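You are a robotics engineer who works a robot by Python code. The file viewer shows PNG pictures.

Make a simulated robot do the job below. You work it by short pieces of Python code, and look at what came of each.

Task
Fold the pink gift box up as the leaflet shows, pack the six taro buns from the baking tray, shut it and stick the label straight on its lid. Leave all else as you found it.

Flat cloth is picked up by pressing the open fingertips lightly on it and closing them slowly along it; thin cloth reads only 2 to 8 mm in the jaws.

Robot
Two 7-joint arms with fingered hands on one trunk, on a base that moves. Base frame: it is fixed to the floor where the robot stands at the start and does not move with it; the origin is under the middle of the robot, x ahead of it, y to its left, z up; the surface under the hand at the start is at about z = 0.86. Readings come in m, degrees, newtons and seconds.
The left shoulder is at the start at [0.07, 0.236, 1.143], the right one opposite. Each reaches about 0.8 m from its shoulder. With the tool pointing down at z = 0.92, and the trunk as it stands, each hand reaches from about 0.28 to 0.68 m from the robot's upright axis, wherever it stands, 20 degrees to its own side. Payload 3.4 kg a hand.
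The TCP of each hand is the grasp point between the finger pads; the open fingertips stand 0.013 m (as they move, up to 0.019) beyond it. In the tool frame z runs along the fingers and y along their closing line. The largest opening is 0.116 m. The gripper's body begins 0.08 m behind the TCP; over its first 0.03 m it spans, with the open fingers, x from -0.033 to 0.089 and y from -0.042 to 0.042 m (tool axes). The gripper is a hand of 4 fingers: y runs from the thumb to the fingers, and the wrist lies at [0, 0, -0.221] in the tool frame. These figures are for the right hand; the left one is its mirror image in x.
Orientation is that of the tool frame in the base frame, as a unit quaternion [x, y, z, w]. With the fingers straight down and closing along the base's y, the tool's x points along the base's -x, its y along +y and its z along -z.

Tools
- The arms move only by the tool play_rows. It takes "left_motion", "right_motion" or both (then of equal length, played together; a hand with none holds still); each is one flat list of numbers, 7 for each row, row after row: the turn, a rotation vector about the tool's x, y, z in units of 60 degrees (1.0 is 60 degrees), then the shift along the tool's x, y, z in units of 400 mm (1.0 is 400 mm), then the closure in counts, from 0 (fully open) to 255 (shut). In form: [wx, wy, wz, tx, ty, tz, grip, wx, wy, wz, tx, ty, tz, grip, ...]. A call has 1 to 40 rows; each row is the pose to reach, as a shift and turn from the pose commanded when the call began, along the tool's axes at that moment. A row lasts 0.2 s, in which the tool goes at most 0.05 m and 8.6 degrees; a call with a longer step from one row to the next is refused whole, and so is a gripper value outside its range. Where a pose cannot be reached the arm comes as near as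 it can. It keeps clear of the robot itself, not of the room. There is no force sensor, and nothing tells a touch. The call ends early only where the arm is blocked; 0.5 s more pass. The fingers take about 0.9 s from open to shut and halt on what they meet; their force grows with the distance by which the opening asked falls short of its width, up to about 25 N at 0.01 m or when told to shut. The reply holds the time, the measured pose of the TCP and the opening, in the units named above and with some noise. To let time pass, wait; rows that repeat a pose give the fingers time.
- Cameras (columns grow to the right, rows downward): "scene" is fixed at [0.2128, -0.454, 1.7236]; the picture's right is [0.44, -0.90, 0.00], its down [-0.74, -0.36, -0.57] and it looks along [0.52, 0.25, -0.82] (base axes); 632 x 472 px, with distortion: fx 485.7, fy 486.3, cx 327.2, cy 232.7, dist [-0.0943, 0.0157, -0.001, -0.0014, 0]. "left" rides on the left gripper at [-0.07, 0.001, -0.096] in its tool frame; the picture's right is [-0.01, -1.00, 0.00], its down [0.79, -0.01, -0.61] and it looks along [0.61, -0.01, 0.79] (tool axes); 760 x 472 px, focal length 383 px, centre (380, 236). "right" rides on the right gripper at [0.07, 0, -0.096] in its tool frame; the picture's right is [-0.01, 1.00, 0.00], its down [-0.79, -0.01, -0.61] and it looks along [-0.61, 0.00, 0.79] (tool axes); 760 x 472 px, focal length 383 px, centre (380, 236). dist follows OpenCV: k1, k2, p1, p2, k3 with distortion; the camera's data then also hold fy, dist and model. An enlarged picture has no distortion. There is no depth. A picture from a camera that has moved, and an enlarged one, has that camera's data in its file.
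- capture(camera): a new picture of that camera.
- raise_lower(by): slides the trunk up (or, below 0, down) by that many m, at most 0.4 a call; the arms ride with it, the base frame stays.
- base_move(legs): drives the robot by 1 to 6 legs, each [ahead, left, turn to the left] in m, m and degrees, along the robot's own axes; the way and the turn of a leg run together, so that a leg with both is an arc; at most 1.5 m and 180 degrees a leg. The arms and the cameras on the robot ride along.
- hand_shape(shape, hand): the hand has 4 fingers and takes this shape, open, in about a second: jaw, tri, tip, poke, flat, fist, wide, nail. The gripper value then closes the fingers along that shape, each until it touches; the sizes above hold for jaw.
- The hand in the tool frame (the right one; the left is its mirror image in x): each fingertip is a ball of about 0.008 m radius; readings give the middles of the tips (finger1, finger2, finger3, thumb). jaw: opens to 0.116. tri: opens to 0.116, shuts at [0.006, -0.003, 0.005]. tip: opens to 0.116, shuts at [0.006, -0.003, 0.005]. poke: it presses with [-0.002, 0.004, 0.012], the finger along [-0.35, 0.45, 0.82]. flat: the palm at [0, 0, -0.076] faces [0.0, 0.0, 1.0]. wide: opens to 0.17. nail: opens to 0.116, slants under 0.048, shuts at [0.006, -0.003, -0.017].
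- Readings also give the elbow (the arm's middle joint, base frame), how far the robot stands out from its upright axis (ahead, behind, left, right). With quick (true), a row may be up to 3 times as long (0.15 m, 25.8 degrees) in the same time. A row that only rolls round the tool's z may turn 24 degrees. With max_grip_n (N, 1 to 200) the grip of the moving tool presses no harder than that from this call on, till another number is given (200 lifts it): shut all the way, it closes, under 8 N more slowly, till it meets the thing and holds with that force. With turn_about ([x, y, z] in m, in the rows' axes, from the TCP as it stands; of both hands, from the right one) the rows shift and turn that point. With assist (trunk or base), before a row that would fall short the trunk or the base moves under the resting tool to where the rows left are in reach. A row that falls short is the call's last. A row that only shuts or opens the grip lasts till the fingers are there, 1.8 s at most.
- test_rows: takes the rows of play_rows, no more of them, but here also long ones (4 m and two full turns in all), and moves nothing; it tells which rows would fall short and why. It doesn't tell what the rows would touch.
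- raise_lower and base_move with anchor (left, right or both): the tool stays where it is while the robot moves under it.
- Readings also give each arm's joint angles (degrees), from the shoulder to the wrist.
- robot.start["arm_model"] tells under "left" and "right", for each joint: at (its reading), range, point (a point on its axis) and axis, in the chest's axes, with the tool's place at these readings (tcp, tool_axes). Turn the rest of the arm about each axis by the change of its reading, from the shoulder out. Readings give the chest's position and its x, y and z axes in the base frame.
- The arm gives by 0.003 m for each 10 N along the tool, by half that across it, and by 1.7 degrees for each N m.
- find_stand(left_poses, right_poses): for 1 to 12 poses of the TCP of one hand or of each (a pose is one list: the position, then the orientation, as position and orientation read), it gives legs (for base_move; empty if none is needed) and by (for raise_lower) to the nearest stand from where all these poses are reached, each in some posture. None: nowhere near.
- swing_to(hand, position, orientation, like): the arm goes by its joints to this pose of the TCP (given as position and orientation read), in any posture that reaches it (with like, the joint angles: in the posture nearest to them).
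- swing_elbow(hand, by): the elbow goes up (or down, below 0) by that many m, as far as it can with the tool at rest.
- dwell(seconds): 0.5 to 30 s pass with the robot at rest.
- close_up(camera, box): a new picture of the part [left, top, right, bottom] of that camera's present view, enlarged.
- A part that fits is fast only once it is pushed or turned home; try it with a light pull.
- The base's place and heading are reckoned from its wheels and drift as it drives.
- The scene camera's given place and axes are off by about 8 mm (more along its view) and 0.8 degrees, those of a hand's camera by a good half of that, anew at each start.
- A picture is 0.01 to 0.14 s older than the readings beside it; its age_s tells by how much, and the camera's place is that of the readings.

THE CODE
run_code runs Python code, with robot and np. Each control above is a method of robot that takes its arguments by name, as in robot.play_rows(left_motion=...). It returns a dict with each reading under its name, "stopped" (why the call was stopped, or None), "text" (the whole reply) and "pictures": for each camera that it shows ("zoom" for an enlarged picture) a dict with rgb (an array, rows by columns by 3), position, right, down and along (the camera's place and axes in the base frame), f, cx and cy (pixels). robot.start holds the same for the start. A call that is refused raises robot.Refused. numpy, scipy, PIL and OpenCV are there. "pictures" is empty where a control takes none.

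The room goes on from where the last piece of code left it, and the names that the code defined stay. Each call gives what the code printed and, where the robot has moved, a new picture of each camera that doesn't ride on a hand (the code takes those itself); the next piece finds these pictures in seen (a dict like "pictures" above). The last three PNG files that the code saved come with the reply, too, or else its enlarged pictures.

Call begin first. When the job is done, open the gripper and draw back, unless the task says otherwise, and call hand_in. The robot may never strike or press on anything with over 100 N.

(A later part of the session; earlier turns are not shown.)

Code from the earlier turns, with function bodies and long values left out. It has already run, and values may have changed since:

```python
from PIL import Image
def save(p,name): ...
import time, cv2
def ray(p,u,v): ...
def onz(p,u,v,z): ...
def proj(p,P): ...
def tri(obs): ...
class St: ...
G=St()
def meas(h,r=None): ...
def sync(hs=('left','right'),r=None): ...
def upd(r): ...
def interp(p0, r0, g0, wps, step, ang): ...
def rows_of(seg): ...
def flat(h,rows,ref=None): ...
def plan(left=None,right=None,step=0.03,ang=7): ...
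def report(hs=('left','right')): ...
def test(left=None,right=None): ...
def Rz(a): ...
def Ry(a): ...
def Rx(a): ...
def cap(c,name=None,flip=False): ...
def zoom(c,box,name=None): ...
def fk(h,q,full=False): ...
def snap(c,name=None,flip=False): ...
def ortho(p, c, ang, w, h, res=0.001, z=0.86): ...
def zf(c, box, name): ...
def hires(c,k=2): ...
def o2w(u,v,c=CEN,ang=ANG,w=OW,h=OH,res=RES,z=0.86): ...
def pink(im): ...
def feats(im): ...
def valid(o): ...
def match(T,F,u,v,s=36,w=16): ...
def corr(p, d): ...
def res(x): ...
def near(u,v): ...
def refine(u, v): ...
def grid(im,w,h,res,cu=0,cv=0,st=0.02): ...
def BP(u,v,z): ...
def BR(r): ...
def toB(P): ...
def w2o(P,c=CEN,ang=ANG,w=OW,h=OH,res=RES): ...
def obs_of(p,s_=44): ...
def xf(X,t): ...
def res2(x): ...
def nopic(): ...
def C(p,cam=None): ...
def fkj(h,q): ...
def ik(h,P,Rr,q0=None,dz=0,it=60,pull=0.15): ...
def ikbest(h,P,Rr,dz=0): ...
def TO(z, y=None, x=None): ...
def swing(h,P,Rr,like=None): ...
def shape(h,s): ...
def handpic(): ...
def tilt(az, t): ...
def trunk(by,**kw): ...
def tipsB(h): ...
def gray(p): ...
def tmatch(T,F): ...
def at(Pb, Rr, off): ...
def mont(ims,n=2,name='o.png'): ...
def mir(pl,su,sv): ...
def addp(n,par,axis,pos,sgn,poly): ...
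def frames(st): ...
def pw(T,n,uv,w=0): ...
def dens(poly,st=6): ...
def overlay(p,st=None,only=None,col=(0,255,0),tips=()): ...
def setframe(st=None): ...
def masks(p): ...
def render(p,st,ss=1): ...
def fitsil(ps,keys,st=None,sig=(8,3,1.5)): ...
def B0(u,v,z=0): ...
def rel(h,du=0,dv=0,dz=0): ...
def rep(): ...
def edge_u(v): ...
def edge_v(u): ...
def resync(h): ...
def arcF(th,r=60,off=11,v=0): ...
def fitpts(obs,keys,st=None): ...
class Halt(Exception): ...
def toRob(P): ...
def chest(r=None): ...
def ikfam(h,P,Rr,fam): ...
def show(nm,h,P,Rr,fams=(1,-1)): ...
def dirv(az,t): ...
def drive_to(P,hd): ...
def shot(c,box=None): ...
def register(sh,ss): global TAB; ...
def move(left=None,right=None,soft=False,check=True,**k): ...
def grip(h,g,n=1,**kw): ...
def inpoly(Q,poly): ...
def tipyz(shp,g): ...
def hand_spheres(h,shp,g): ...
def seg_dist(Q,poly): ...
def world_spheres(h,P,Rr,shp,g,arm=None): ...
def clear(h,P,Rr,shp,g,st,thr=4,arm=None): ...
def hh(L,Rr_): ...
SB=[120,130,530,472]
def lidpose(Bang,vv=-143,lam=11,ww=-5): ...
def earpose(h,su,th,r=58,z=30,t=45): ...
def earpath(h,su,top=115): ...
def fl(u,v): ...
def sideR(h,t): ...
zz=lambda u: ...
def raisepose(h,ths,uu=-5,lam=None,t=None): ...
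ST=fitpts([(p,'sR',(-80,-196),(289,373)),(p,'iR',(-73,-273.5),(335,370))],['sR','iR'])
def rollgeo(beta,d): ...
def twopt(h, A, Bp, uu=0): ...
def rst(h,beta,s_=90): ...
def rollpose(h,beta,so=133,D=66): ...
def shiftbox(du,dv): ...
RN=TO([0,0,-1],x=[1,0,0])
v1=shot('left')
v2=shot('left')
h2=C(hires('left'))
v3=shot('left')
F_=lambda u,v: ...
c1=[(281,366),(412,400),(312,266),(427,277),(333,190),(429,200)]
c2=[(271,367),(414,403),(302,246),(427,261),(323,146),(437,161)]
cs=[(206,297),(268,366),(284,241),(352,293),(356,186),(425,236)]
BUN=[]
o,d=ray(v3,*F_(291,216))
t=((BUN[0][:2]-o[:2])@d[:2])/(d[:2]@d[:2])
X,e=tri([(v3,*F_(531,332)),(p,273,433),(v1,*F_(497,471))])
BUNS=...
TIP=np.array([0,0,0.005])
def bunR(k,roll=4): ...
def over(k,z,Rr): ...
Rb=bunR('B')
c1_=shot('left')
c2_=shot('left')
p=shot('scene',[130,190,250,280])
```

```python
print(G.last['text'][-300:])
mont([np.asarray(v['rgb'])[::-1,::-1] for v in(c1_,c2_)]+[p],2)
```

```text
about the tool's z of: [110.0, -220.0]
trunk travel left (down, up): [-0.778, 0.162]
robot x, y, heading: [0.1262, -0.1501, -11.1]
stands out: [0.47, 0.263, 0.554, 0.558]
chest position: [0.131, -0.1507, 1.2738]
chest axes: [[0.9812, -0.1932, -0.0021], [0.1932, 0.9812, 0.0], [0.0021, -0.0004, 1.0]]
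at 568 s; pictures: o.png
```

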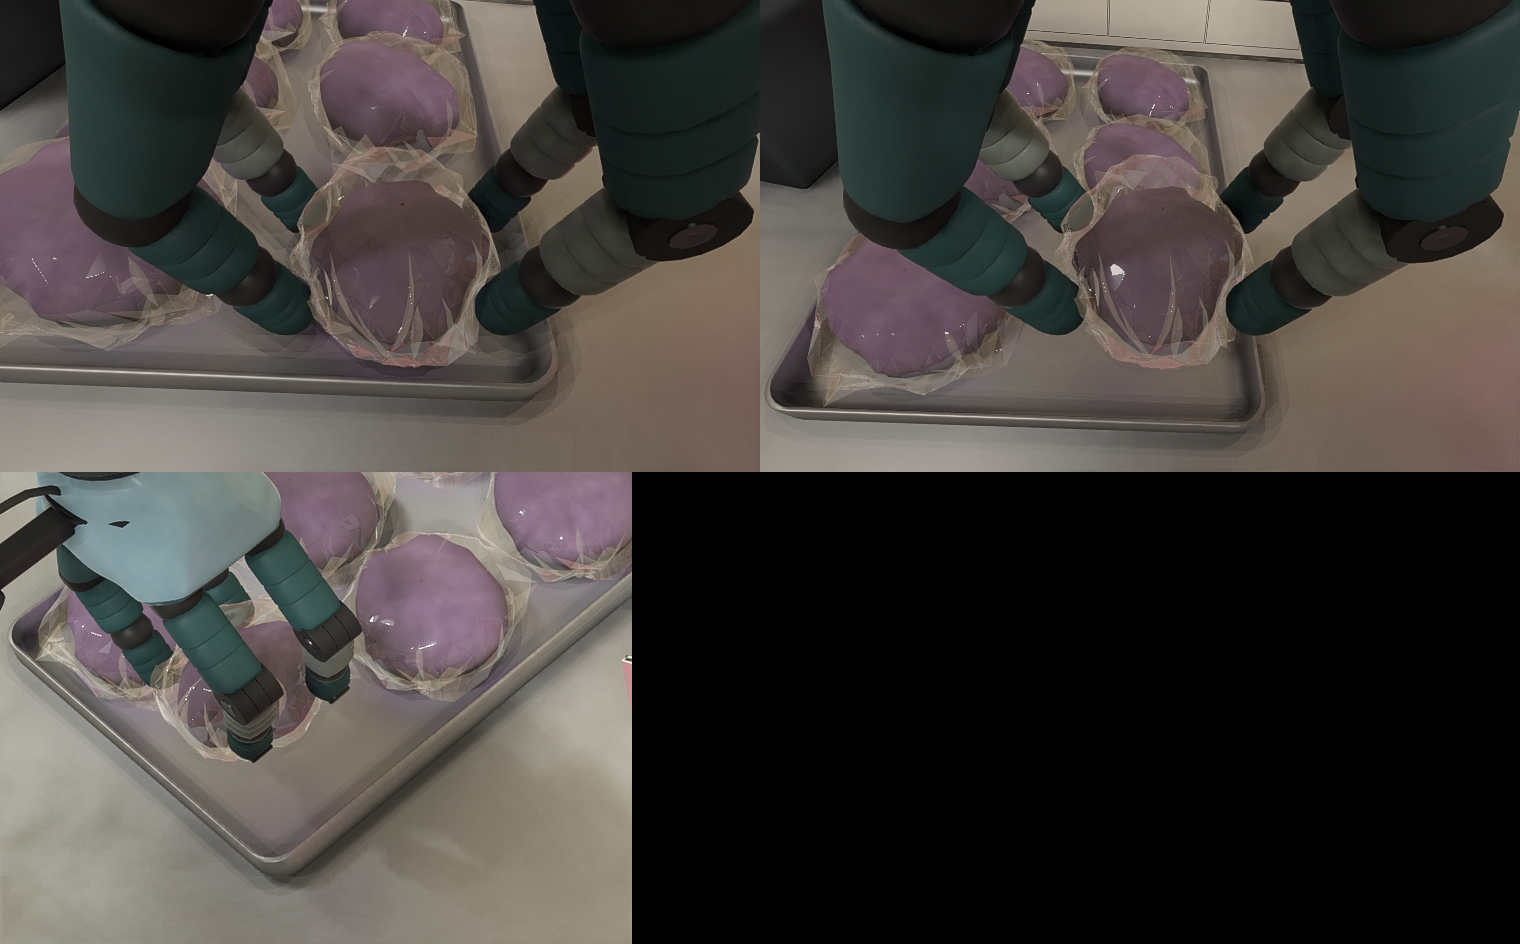

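```python
G.grip['left']=255
move(left=[(rel('left',0,0,-25),None,255)],step=0.012,quiet=True,max_grip_n=2); print(G.last['left_finger_gap'])
upd(robot.dwell(seconds=1)); print(G.last['left_finger_gap'],np.round(tipsB('left'),1).tolist())
c1_=shot('left'); mont([np.asarray(c1_['rgb'])[::-1,::-1]],1)
```

```text
0.0423
0.0423 [[42.7, 345.6, 40.5], [80.2, 340.6, 40.8], [86.9, 400.0, 36.2], [49.0, 403.2, 37.1]]
at 572 s; pictures: scene, o.png
```

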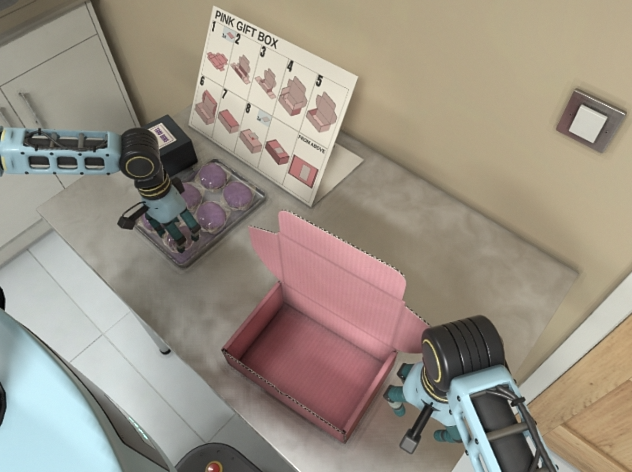

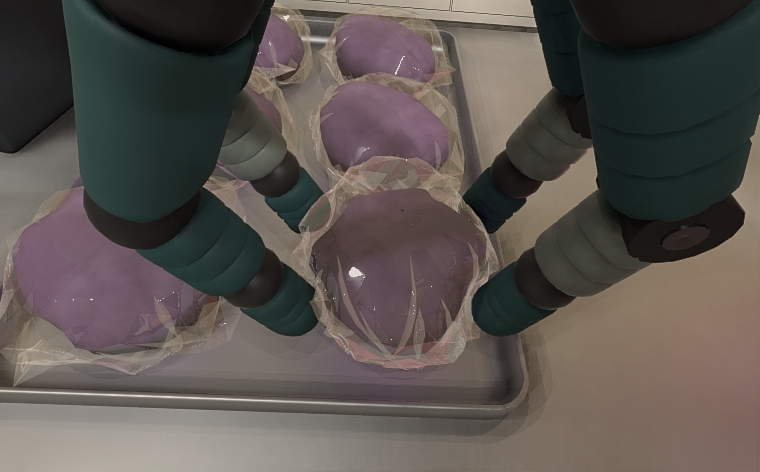

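```python
def placeR(roll,pitch=0): return BR(Ry(-pitch)*Rx(roll))*Rz(-G.a)*TO([0,0,-1],x=[1,0,0])
def carry(u,v,roll,pitch=0,z=22.5):
    Rp=placeR(roll,pitch); 
    print(clear('left',at((u,v,z),Rp,TIP),Rp,'jaw',122,ST,3))
    move(left=[(rel('left',0,0,115-toB(G.cmd['left'][0])[2]),None),(at((0,250,120),Rp,TIP),Rp),(at((min(u,10),100,120),Rp,TIP),Rp),(at((u,v,110),Rp,TIP),Rp)],step=0.022,quiet=True)
    print('gap',G.last['left_finger_gap'])
    move(left=[(at((u,v,45),Rp,TIP),Rp)],step=0.018,quiet=True)
    move(left=[(at((u,v,z),Rp,TIP),Rp)],step=0.006)
    return Rp
def release(g=120):
    move(left=[(None,None,140,1),(None,None,g,2)],quiet=True); print('open',G.last['left_finger_gap'])
    move(left=[(rel('left',0,0,25),None)],step=0.008,quiet=True)
    move(left=[(rel('left',-8,0,70),None)],step=0.02,quiet=True)
move(right=[(BP(-30,-270,170),None)],quiet=True)
carry(33,-50,-4,3); c1_=shot('left')
release()
c2_=shot('left'); p=shot('scene',[200,240,460,472]); mont([np.asarray(v['rgb'])[::-1,::-1] for v in(c1_,c2_)])
```

```text
{}
gap 0.0421
L p [ 0.5139 -0.3365  0.8879] err mm [ 0.7 -0.   0.4] angerr [0.1 0.2 0.1] gap 0.0421 j [ 68  -2 -95  75  67 -76  -6] elb [ 0.48 -0.02  1.17]
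open 0.0607
at 591 s; pictures: scene, o.png
```

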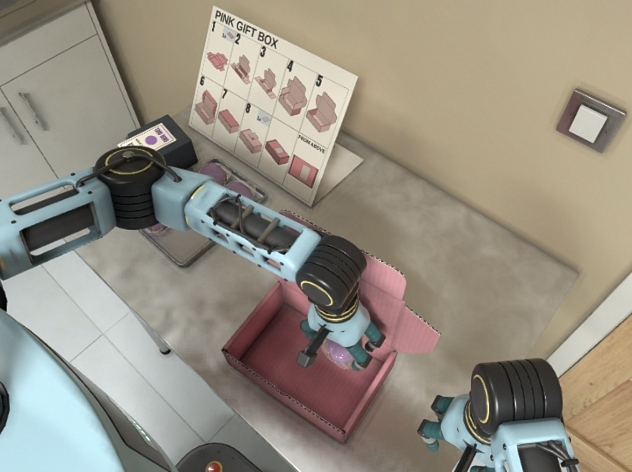

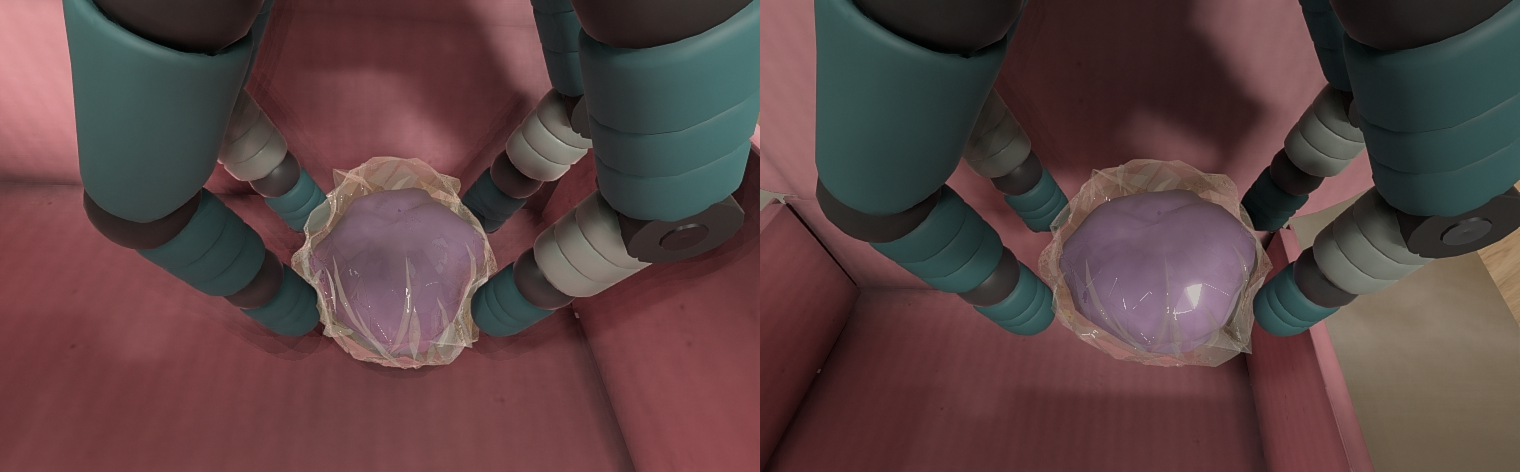

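```python
Rp=placeR(-4,3)
move(left=[(at((33,-49,45),Rp,TIP),Rp)],step=0.015,quiet=True); move(left=[(at((33,-49,23),Rp,TIP),Rp)],step=0.006)
def release(g=88,up=(-8,0,70)):
    move(left=[(None,None,110,1),(None,None,g,3)],quiet=True); print('open',G.last['left_finger_gap'])
    move(left=[(rel('left',0,0,25),None)],step=0.008,quiet=True)
    move(left=[(rel('left',*up),None)],step=0.02,quiet=True)
release()
c2_=shot('left'); p=shot('scene',[200,240,460,472]); mont([np.asarray(c2_['rgb'])[::-1,::-1],overlay(p)])
```

```text
L p [ 0.5136 -0.3344  0.8889] err mm [0.3 1.1 0.9] angerr [0.1 0.2 0.1] gap 0.057 j [ 68  -2 -94  76  67 -77  -6] elb [ 0.48 -0.02  1.17]
open 0.0739
at 599 s; pictures: scene, o.png
```

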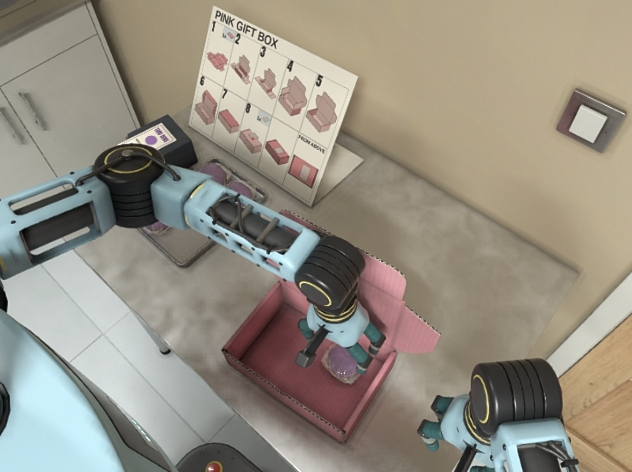

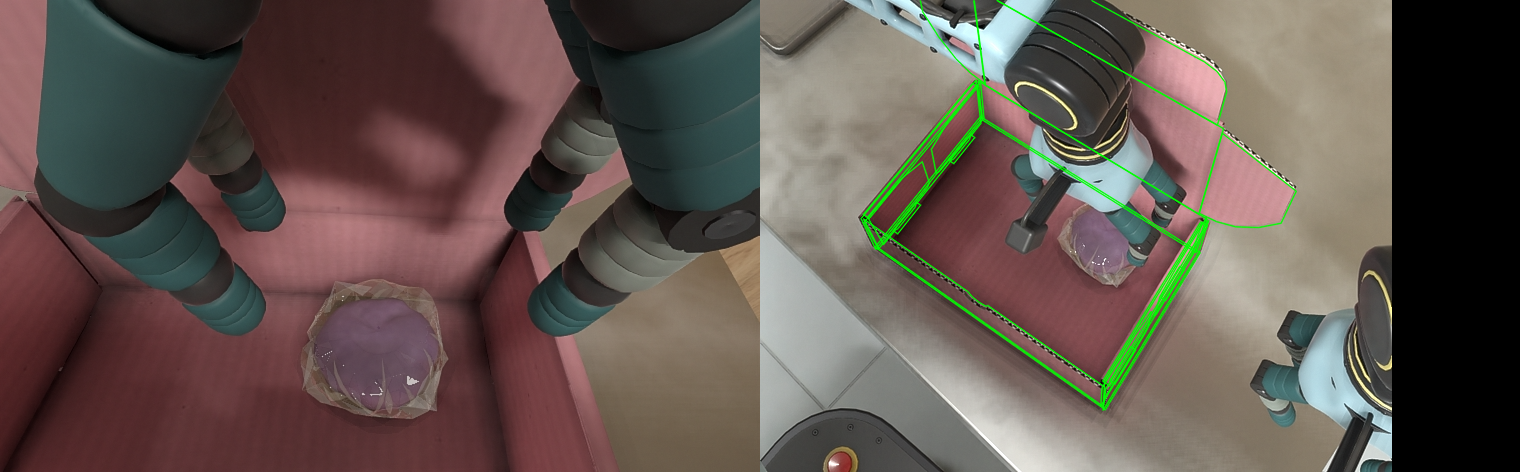

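```python
def nudge(u0,u1,sv,v0=-2,v1=33,g=170,pitch=0):
    # pushers are the fingers on side sv; their tips go from sv*v0 to sv*v1
    Rp=placeR(0,pitch); y=tipyz('jaw',g)[0]*1000
    P=lambda u,v,z:at((u,sv*(v-y),z),Rp,TIP)
    move(left=[(P(u0,v0,100),Rp,g),(P(u0,v0,45),Rp,g)],step=0.02,quiet=True)
    move(left=[(P(u0,v0,19),Rp,g)],step=0.01,quiet=True)
    move(left=[(P(u1,v1,19),Rp,g)],step=0.005)
    move(left=[(P(u1,v1-8,20),Rp,g),(P(u1-5,v1-10,110),Rp,g)],step=0.015,quiet=True)
def bunpos(p,px,z=22): return np.round(toB(onz(p,*px,G.zt+z/1000)),1)
print(bunpos(c2_,F_(375,355)))
nudge(33,38,-1,pitch=4)
c2_=shot('left'); p=shot('scene',[200,240,460,472]); mont([np.asarray(c2_['rgb'])[::-1,::-1],overlay(p)])
```

```text
[ 29.6 -49.   22. ]
L p [ 0.5237 -0.2934  0.8854] err mm [-0.3  0.2  1.4] angerr [ 0.  -0.  -0.3] gap 0.0388 j [ 68   4 -96  82  65 -80  -5] elb [0.49 0.01 1.17]
at 607 s; pictures: scene, o.png
```

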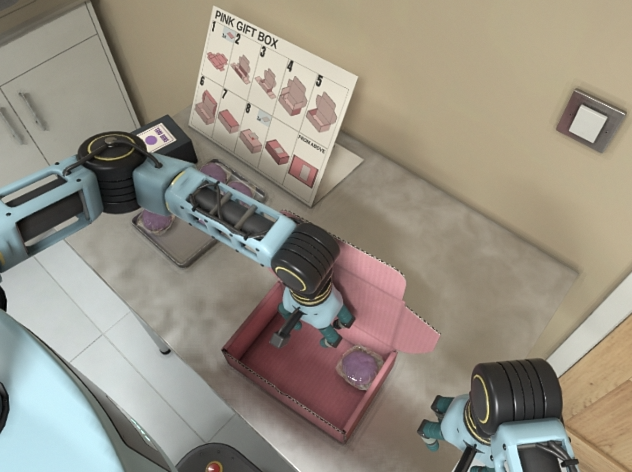

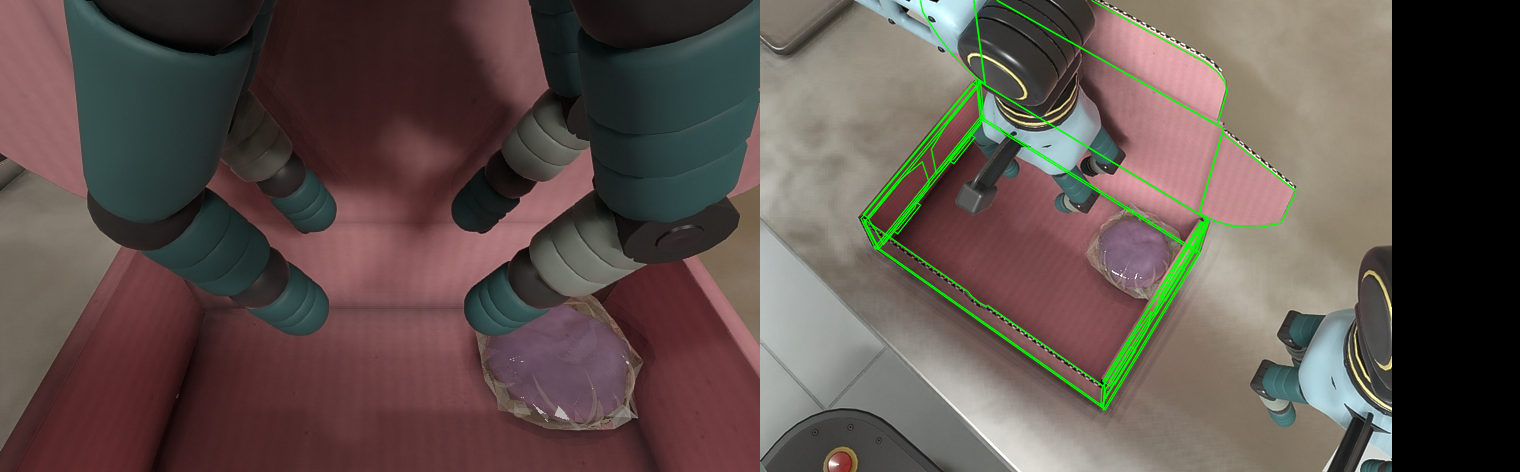

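```python
def findbuns(p,z=22):
    im=np.asarray(p['rgb']).astype(np.float32)+1; s_=im.sum(-1); m=((im[...,2]-im[...,1])/s_>0.05)&((im[...,0]-im[...,1])/s_>0.04)&(s_>60)
    m=cv2.morphologyEx(m.astype(np.uint8),cv2.MORPH_CLOSE,np.ones((5,5),np.uint8)); m=cv2.morphologyEx(m,cv2.MORPH_OPEN,np.ones((9,9),np.uint8))
    out=[]
    for c_ in cv2.findContours(m,cv2.RETR_EXTERNAL,cv2.CHAIN_APPROX_NONE)[0]:
        if len(c_)<60: continue
        Q=np.array([toB(onz(p,*x,G.zt+z/1000))[:2] for x in cv2.convexHull(c_)[:,0].astype(float)]).astype(np.float32); M=cv2.moments(Q)
        out.append((round(M['m10']/M['m00'],1),round(M['m01']/M['m00'],1),round(2*np.sqrt(abs(M['m00'])/np.pi),1)))
    return out
print(findbuns(shot('scene',[110,110,290,280])),findbuns(p))
def fetch(k):
    Rb=bunR(k)
    move(left=[(rel('left',0,0,max(0,120-toB(G.cmd['left'][0])[2])),None,100),(BP(0,250,125),RN,100),(over(k,95,Rb),Rb,100)],quiet=True)
    print(k,np.round(toB(BUNS[k])[:2],1),findbuns(shot('left')))
    move(left=[(over(k,45,Rb),Rb)],step=0.015,quiet=True)
    move(left=[(over(k,21.5,Rb),Rb)],step=0.006); c1_=shot('left')
    move(left=[(over(k,21.5,Rb),Rb,112),(over(k,19.5,Rb),Rb,124),(None,None,140,3)],quiet=True,max_grip_n=2.5); print('closed',G.last['left_finger_gap'])
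    move(left=[(rel('left',0,0,45),None)],step=0.008,quiet=True); print('lifted',G.last['left_finger_gap'])
    return c1_,shot('left')
a,b=fetch('D'); mont([np.asarray(v['rgb'])[::-1,::-1] for v in(a,b)])
```

```text
[(68.8, 458.6, np.float64(42.8)), (238.7, 640.7, np.float64(29.4)), (266.5, 633.3, np.float64(19.6))] [(41.4, -74.8, np.float64(51.5))]
D [148. 361.] [(220.9, 434.1, np.float64(21.5)), (151.2, 449.3, np.float64(48.6)), (142.4, 364.0, np.float64(45.3))]
L p [0.6848 0.0565 0.8861] err mm [ 2.2  1.2 -0.4] angerr [-0.  -0.   0.1] gap 0.0698 j [ 68  55 -88  83  83 -71 -64] elb [0.45 0.24 1.2 ]
closed 0.0512
lifted 0.0524
at 617 s; pictures: scene, o.png
```

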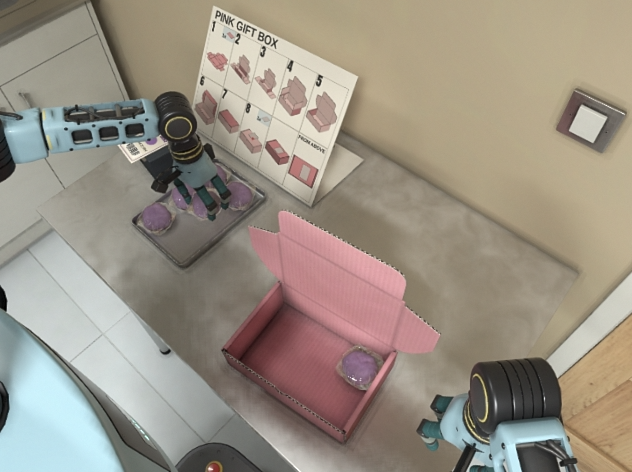

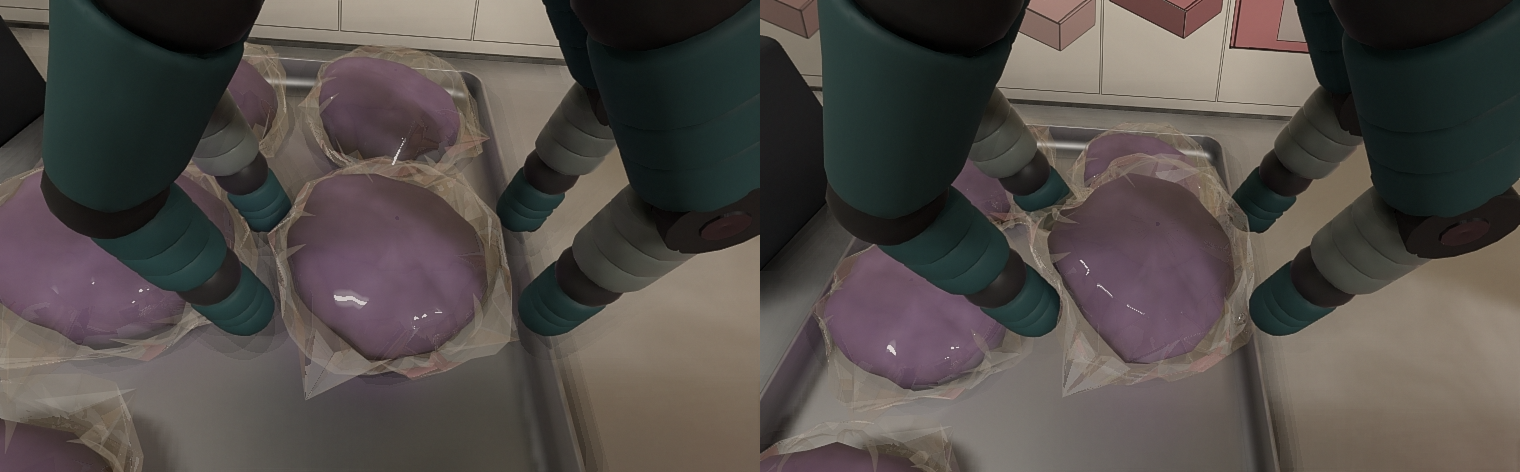

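```python
carry(-35,-49,-4,0,z=23); c1_=shot('left')
release(up=(0,0,70))
nudge(-35,-35,-1)
c2_=shot('left'); p=shot('scene',[200,240,460,472]); print(findbuns(p)); mont([np.asarray(c1_['rgb'])[::-1,::-1],overlay(p)])
```

```text
{}
gap 0.0527
L p [ 0.4471 -0.3271  0.8905] err mm [ 0.9 -0.7  2.5] angerr [ 0.1 -0.1 -0.2] gap 0.0496 j [ 67  -1 -97  87  67 -79   4] elb [ 0.48 -0.01  1.16]
open 0.078
L p [ 0.4519 -0.2825  0.8887] err mm [-0.1  1.3  4.7] angerr [ 0.7  0.2 -0.2] gap 0.0397 j [ 68   4 -98  93  67 -83   5] elb [0.49 0.01 1.16]
[(39.6, -79.1, np.float64(47.9))]
at 640 s; pictures: scene, o.png
```

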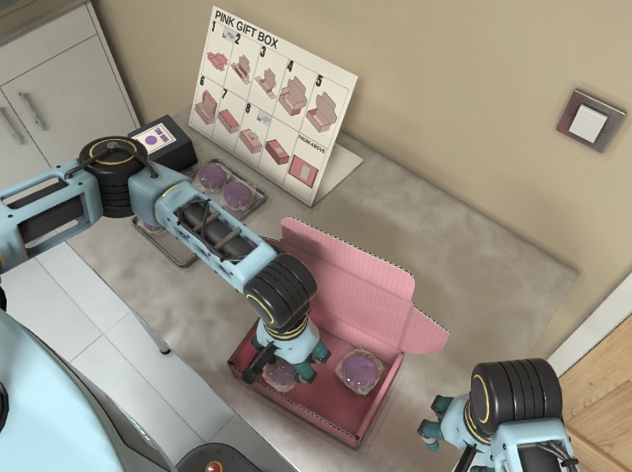

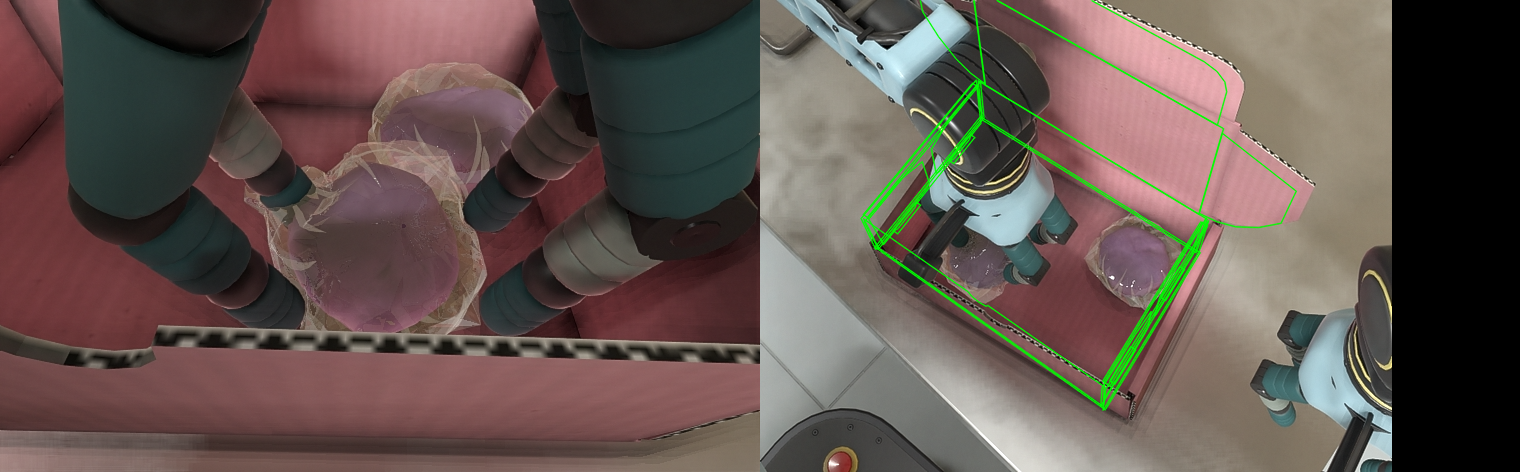

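```python
p=shot('scene',[230,310,350,410]); c=shot('left'); b=shot('right')
print(G.last['left_finger_gap'],np.round(tipsB('left'),1).tolist())
mont([np.asarray(c['rgb'])[::-1,::-1],p])
```

```text
0.036 [[-57.2, -21.7, 109.3], [-18.9, -20.3, 109.8], [-18.3, 29.1, 109.4], [-57.4, 30.7, 110.1]]
at 640 s; pictures: o.png
```

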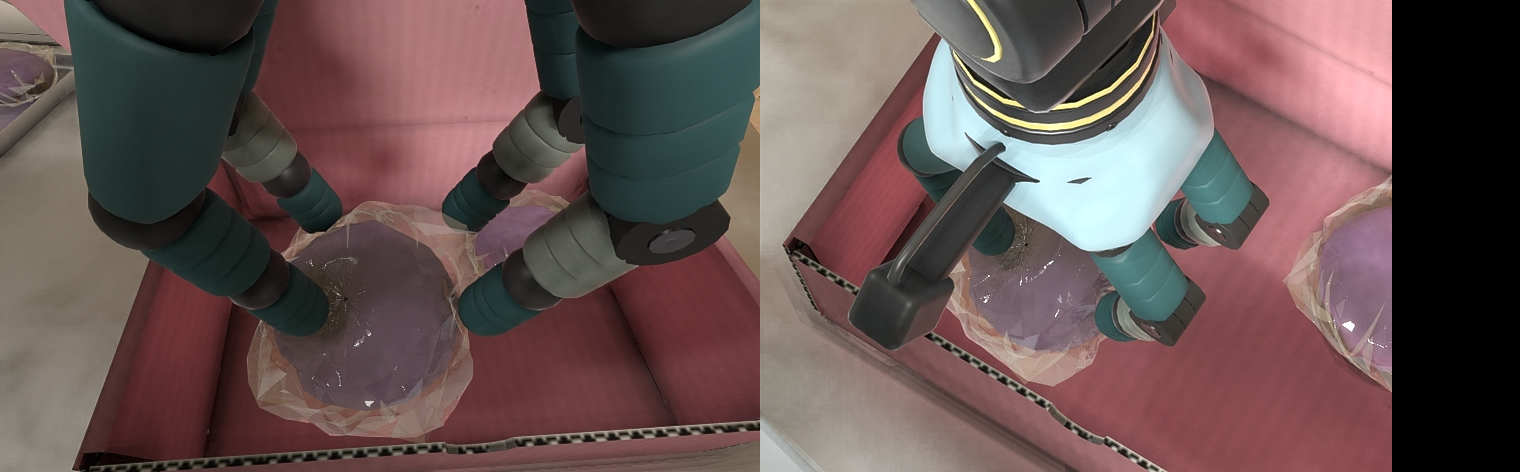

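```python
X,e=tri([(c,*F_(362,318)),(p,275,290)]); print(toB(X),e)
p=shot('scene',SB); st=dict(ST); d_=Rz(G.a).apply([0,-17,0]); st['x']+=d_[0]; st['y']+=d_[1]
st=fitsil([p],['x','y','a'],st,sig=(5,2)); print(toB([st['x']/1000,st['y']/1000,0]))
p2=shot('scene',[200,240,460,472]); mont([overlay(p2,st),overlay(c,st)])
```

```text
[-60.2738  11.7416 103.2137] [0.003165237452881177, 0.003165237452881224]
{'x': 482.9, 'y': -299.8, 'a': -3.9}
[  -2.2407  -17.3794 -860.    ]
at 640 s; pictures: o.png
```

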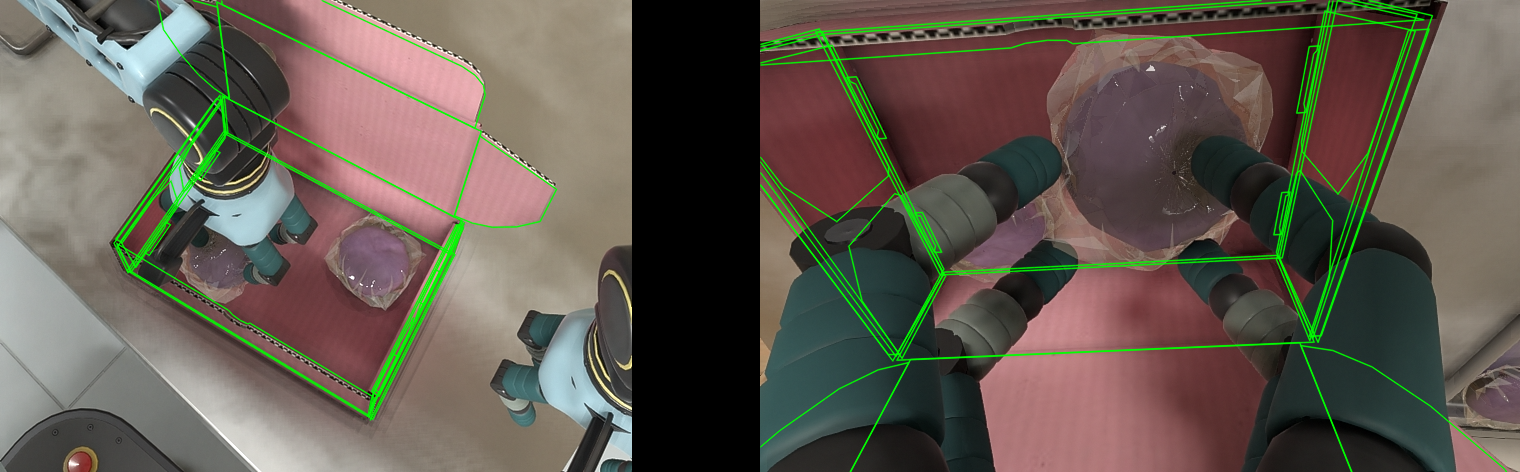

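```python
ST.update(x=st['x'],y=st['y'],a=st['a']); setframe(); RN=TO([0,0,-1],x=[1,0,0])
move(left=[(at((-2,20,108),RN,TIP),RN)],step=0.01,quiet=True)
move(left=[(at((-2,20,50),RN,TIP),RN)],step=0.01,quiet=True); a=shot('left')
move(left=[(at((-2,20,35),RN,TIP),RN)],step=0.005); b=shot('left')
move(left=[(None,None,140,2),(None,None,100,2),(None,None,50,3)],quiet=True); upd(robot.dwell(seconds=1)); c=shot('left'); p=shot('scene',[230,300,380,430])
print(G.last['left_finger_gap'])
mont([np.asarray(v['rgb'])[::-1,::-1] for v in(a,b,c)]+[p])
```

```text
L p [ 0.4823 -0.2819  0.9011] err mm [ 0.1 -2.2  1.1] angerr [ 0.3 -0.1 -0. ] gap 0.0359 j [ 68   6 -95  91  68 -84   4] elb [0.49 0.02 1.17]
0.0939
at 648 s; pictures: scene, o.png
```

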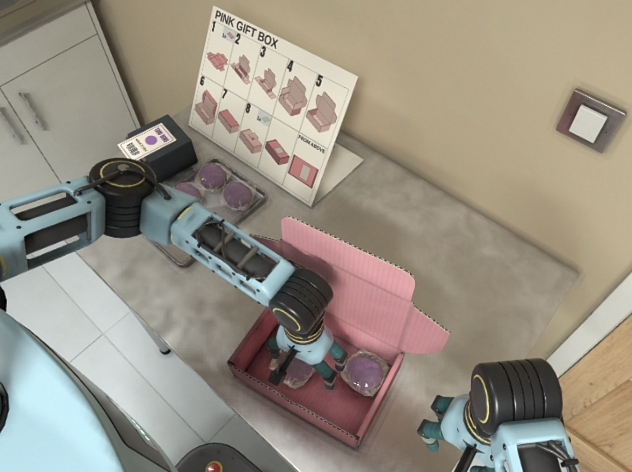

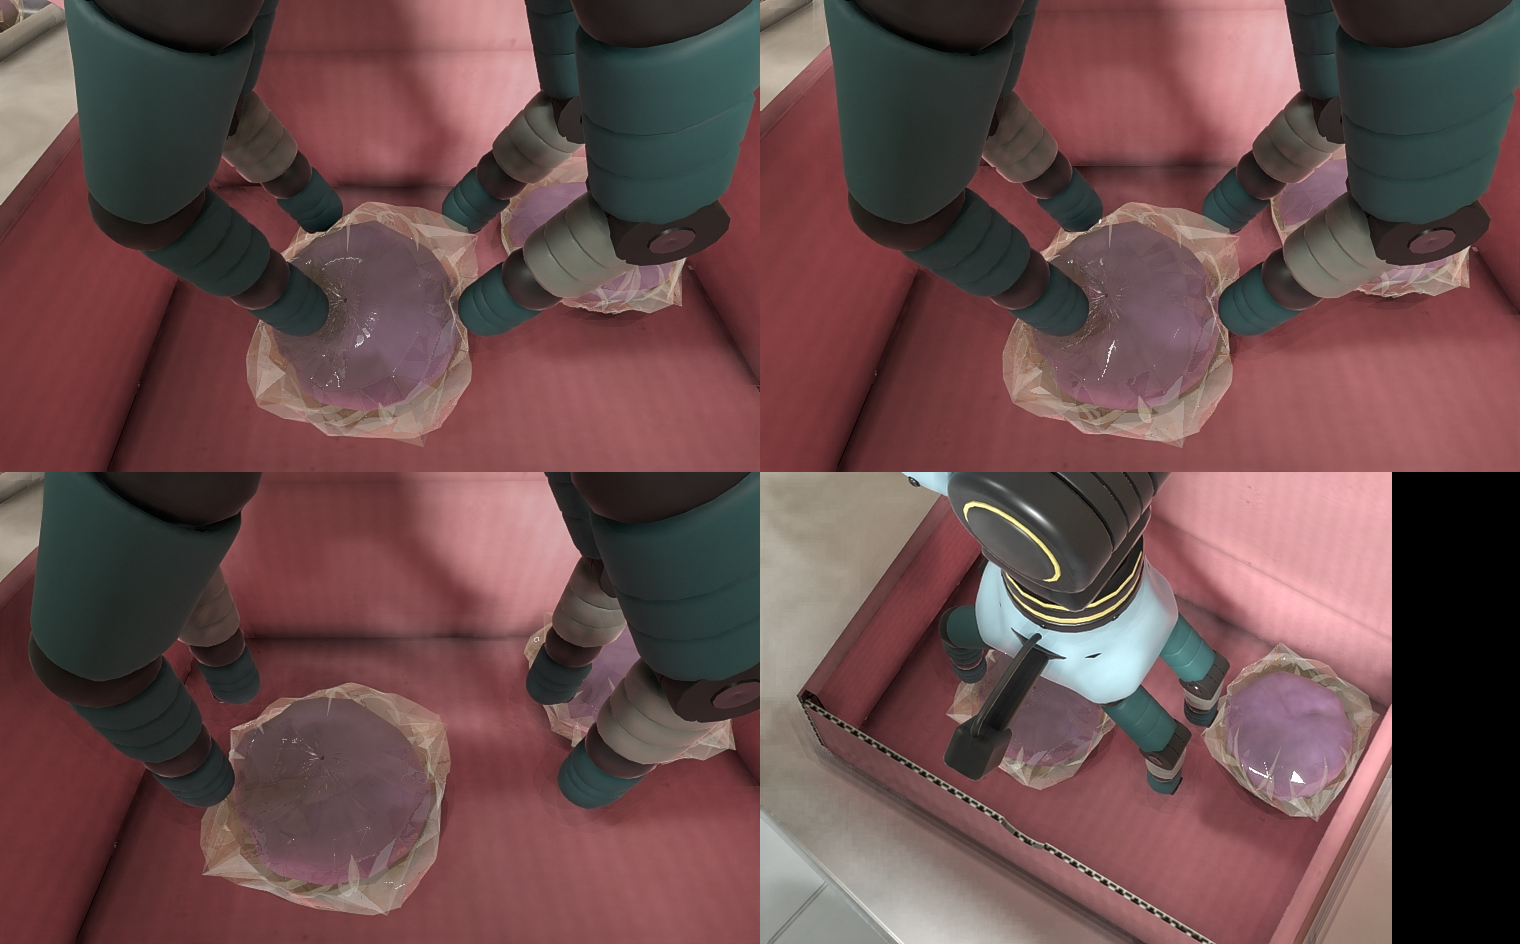

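```python
move(left=[(at((-2,32,36),RN,TIP),RN)],step=0.004,quiet=True); a=shot('left')
move(left=[(at((-2,32,60),RN,TIP),RN)],step=0.006,quiet=True); b=shot('left')
print(findbuns(a),findbuns(b))
mont([np.asarray(v['rgb'])[::-1,::-1] for v in(a,b)])
```

```text
[(37.7, -55.4, np.float64(12.2))] [(34.8, -54.2, np.float64(12.7))]
at 651 s; pictures: scene, o.png
```

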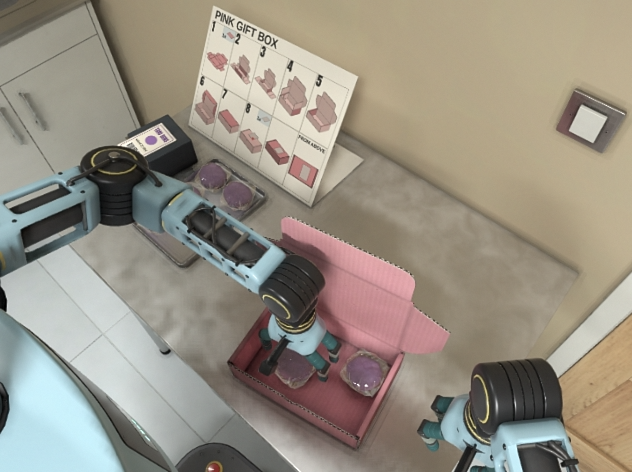

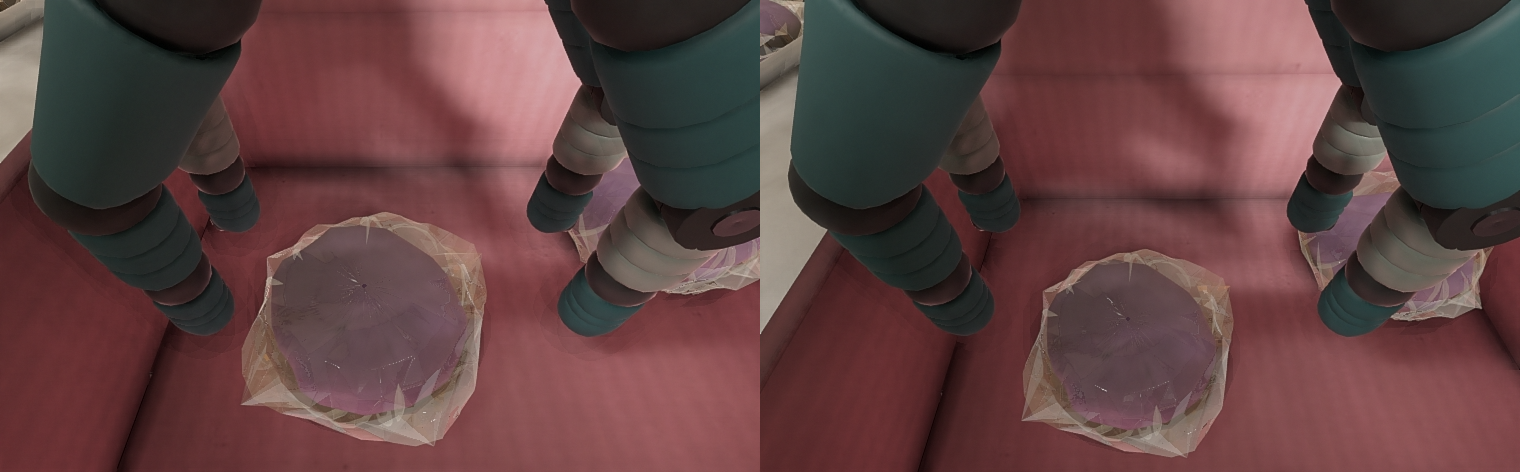

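```python
move(left=[(at((-2,32,115),RN,TIP),RN),(at((-20,190,140),RN,TIP),RN)],step=0.02,quiet=True)
RL2=TO(tilt(-90,10),y=[-1,0,0]); move(left=[(BP(-20,130,115),RL2)],quiet=True)
p=shot('scene',[260,330,400,410]); a=shot('left'); uv=proj(a,BP(-20,38,20))[0]; z1=shot('left',[uv[0]-130,max(0,uv[1]-80),uv[0]+130,max(0,uv[1]-80)+161])
p2=shot('scene',[135,160,255,250])
mont([p,z1,p2,a])
```

```text
at 657 s; pictures: scene, o.png
```

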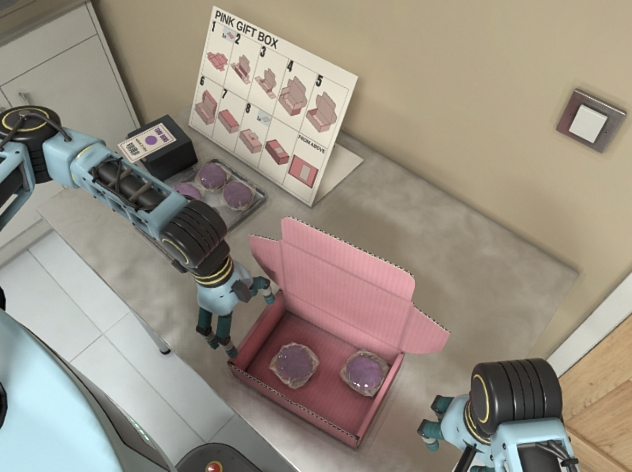

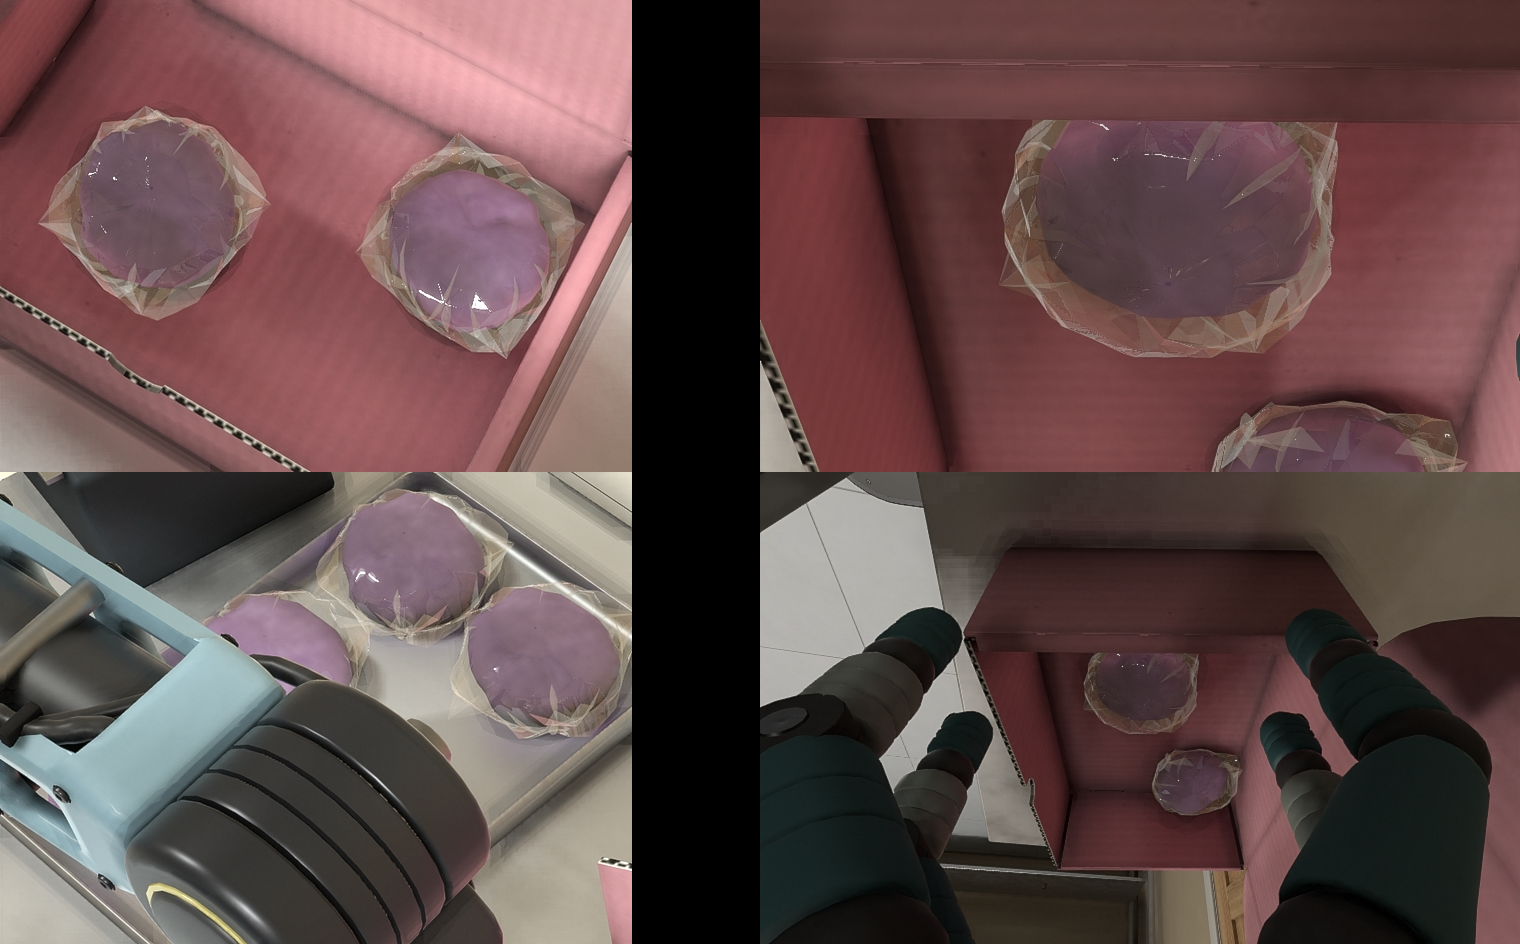

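```python
move(left=[(BP(-30,230,150),RL2)],quiet=True)
RR2=TO(tilt(90,42),y=[-1,0,0])
print(clear('right',BP(-10,-55,95),RR2,'jaw',60,ST,12))
move(right=[(BP(-20,-170,150),RR2,60),(BP(-10,-55,95),RR2,60)])
b=shot('right'); uv=proj(b,BP(-20,38,20))[0]; z2=zoom('right',[uv[0]-130,uv[1]-80,uv[0]+130,uv[1]+81]); z2=C(z2,'right')
p=shot('scene',[260,330,330,400])
mont([np.asarray(b['rgb'])[::-1,::-1],np.asarray(z2['rgb'])[::-1,::-1],p])
```

```text
{'F:tip+x': 9, 'F:dist+x': 11}
R p [ 0.4696 -0.3542  0.9543] err mm [ 0.4 -0.2 -0.7] angerr [ 0.  -0.2 -0. ] gap 0.0899 j [  15   55  -31  116   91  -73 -154] elb [ 0.17 -0.62  1.12]
at 664 s; pictures: scene, o.png
```

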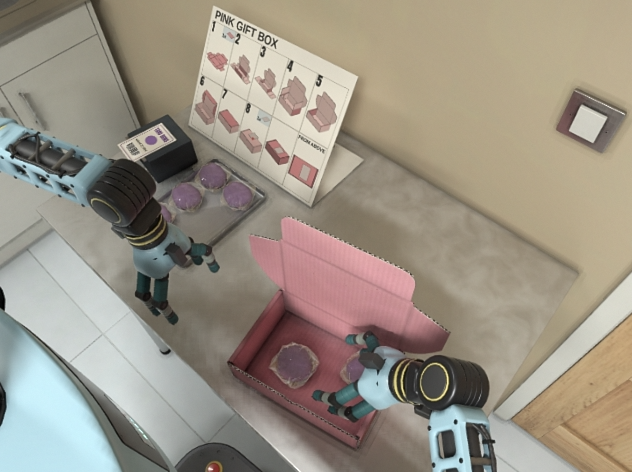

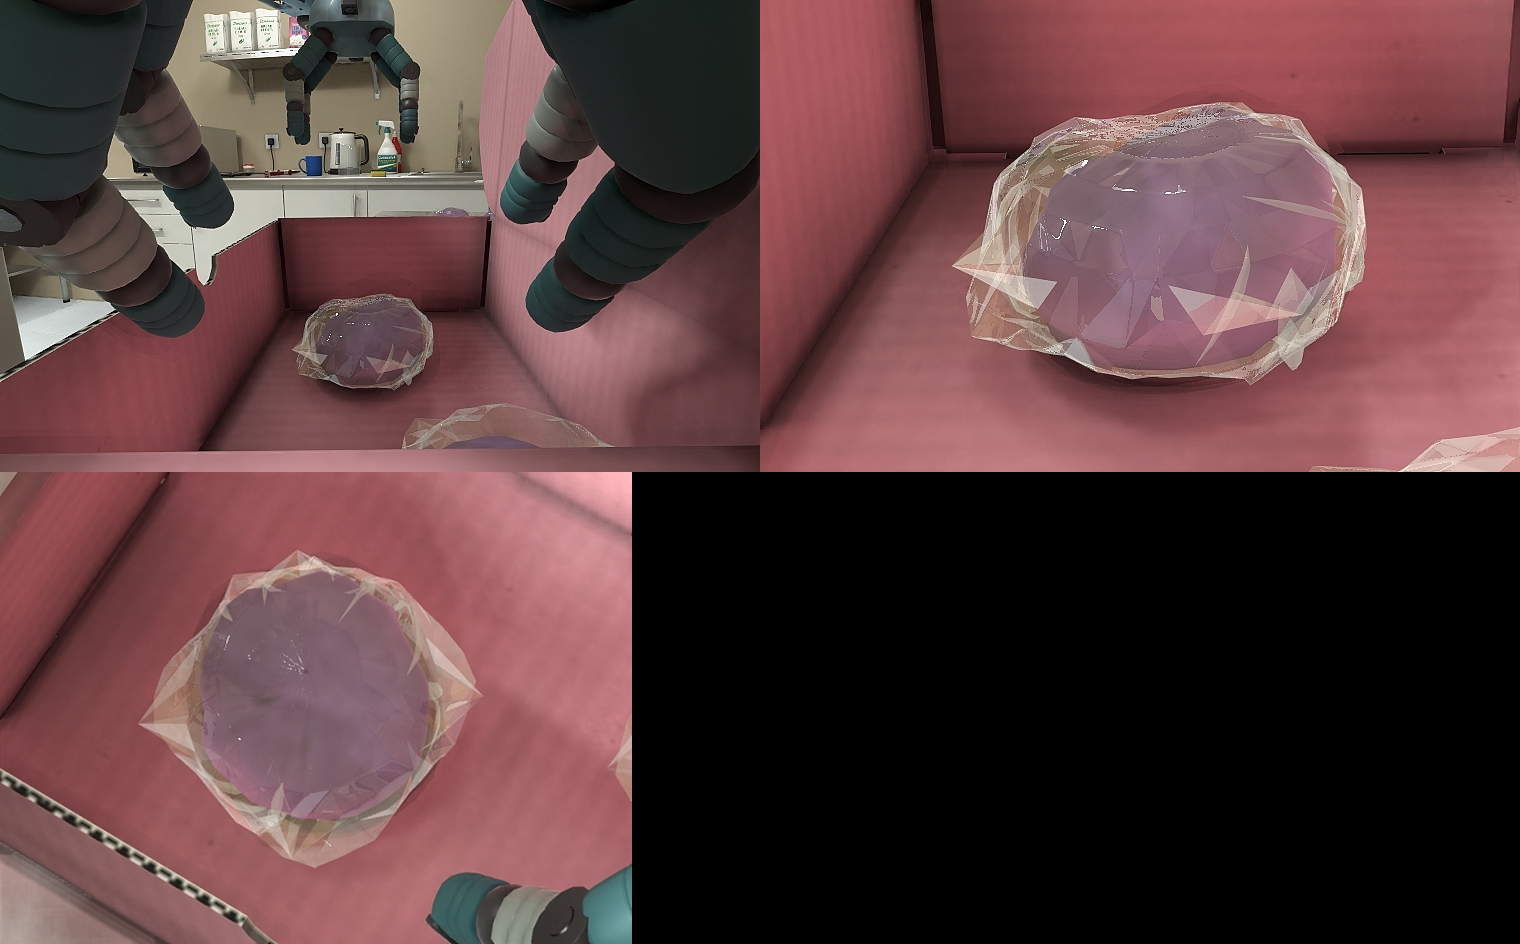

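```python
def bunR(k,roll=4):
    sg=1 if k in 'ACE' else -1
    return Rz(-14.2)*Rx(sg*roll)*Rz(-G.a)*TO([0,0,-1],x=[1,0,0])
move(right=[(BP(-20,-140,120),RR2,0)],quiet=True)
move(left=[(BP(-20,260,140),RN,100)],quiet=True)
def fetch(k,g=140):
    Rb=bunR(k)
    move(left=[(rel('left',0,0,max(0,120-toB(G.cmd['left'][0])[2])),None,100),(BP(0,260,125),RN,100),(over(k,95,Rb),Rb,100)],quiet=True); resync('left')
    move(left=[(over(k,45,Rb),Rb)],step=0.015,quiet=True)
    move(left=[(over(k,21.5,Rb),Rb)],step=0.006); c1_=shot('left')
    move(left=[(over(k,21.5,Rb),Rb,112),(over(k,19.5,Rb),Rb,122),(None,None,g,3)],quiet=True,max_grip_n=2.5); print('closed',G.last['left_finger_gap'])
    move(left=[(rel('left',0,0,45),None)],step=0.008,quiet=True); print('lifted',G.last['left_finger_gap'])
    return c1_,shot('left')
a,b=fetch('A',134)
mont([np.asarray(v['rgb'])[::-1,::-1] for v in(a,b)])
```

```text
L p [0.6305 0.1575 0.9593] err mm [-0.8 -0.2 -0.7] angerr [0.2 0.  0.2] gap 0.0693 j [ 72  77 -86 104  79 -80 -64] elb [0.38 0.31 1.25]
L p [0.6317 0.1578 0.8861] err mm [ 0.4  0.1 -0.4] angerr [0.2 0.  0.3] gap 0.0698 j [ 65  72 -89  98  75 -70 -64] elb [0.39 0.3  1.23]
closed 0.0533
lifted 0.0546
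at 679 s; pictures: scene, o.png
```

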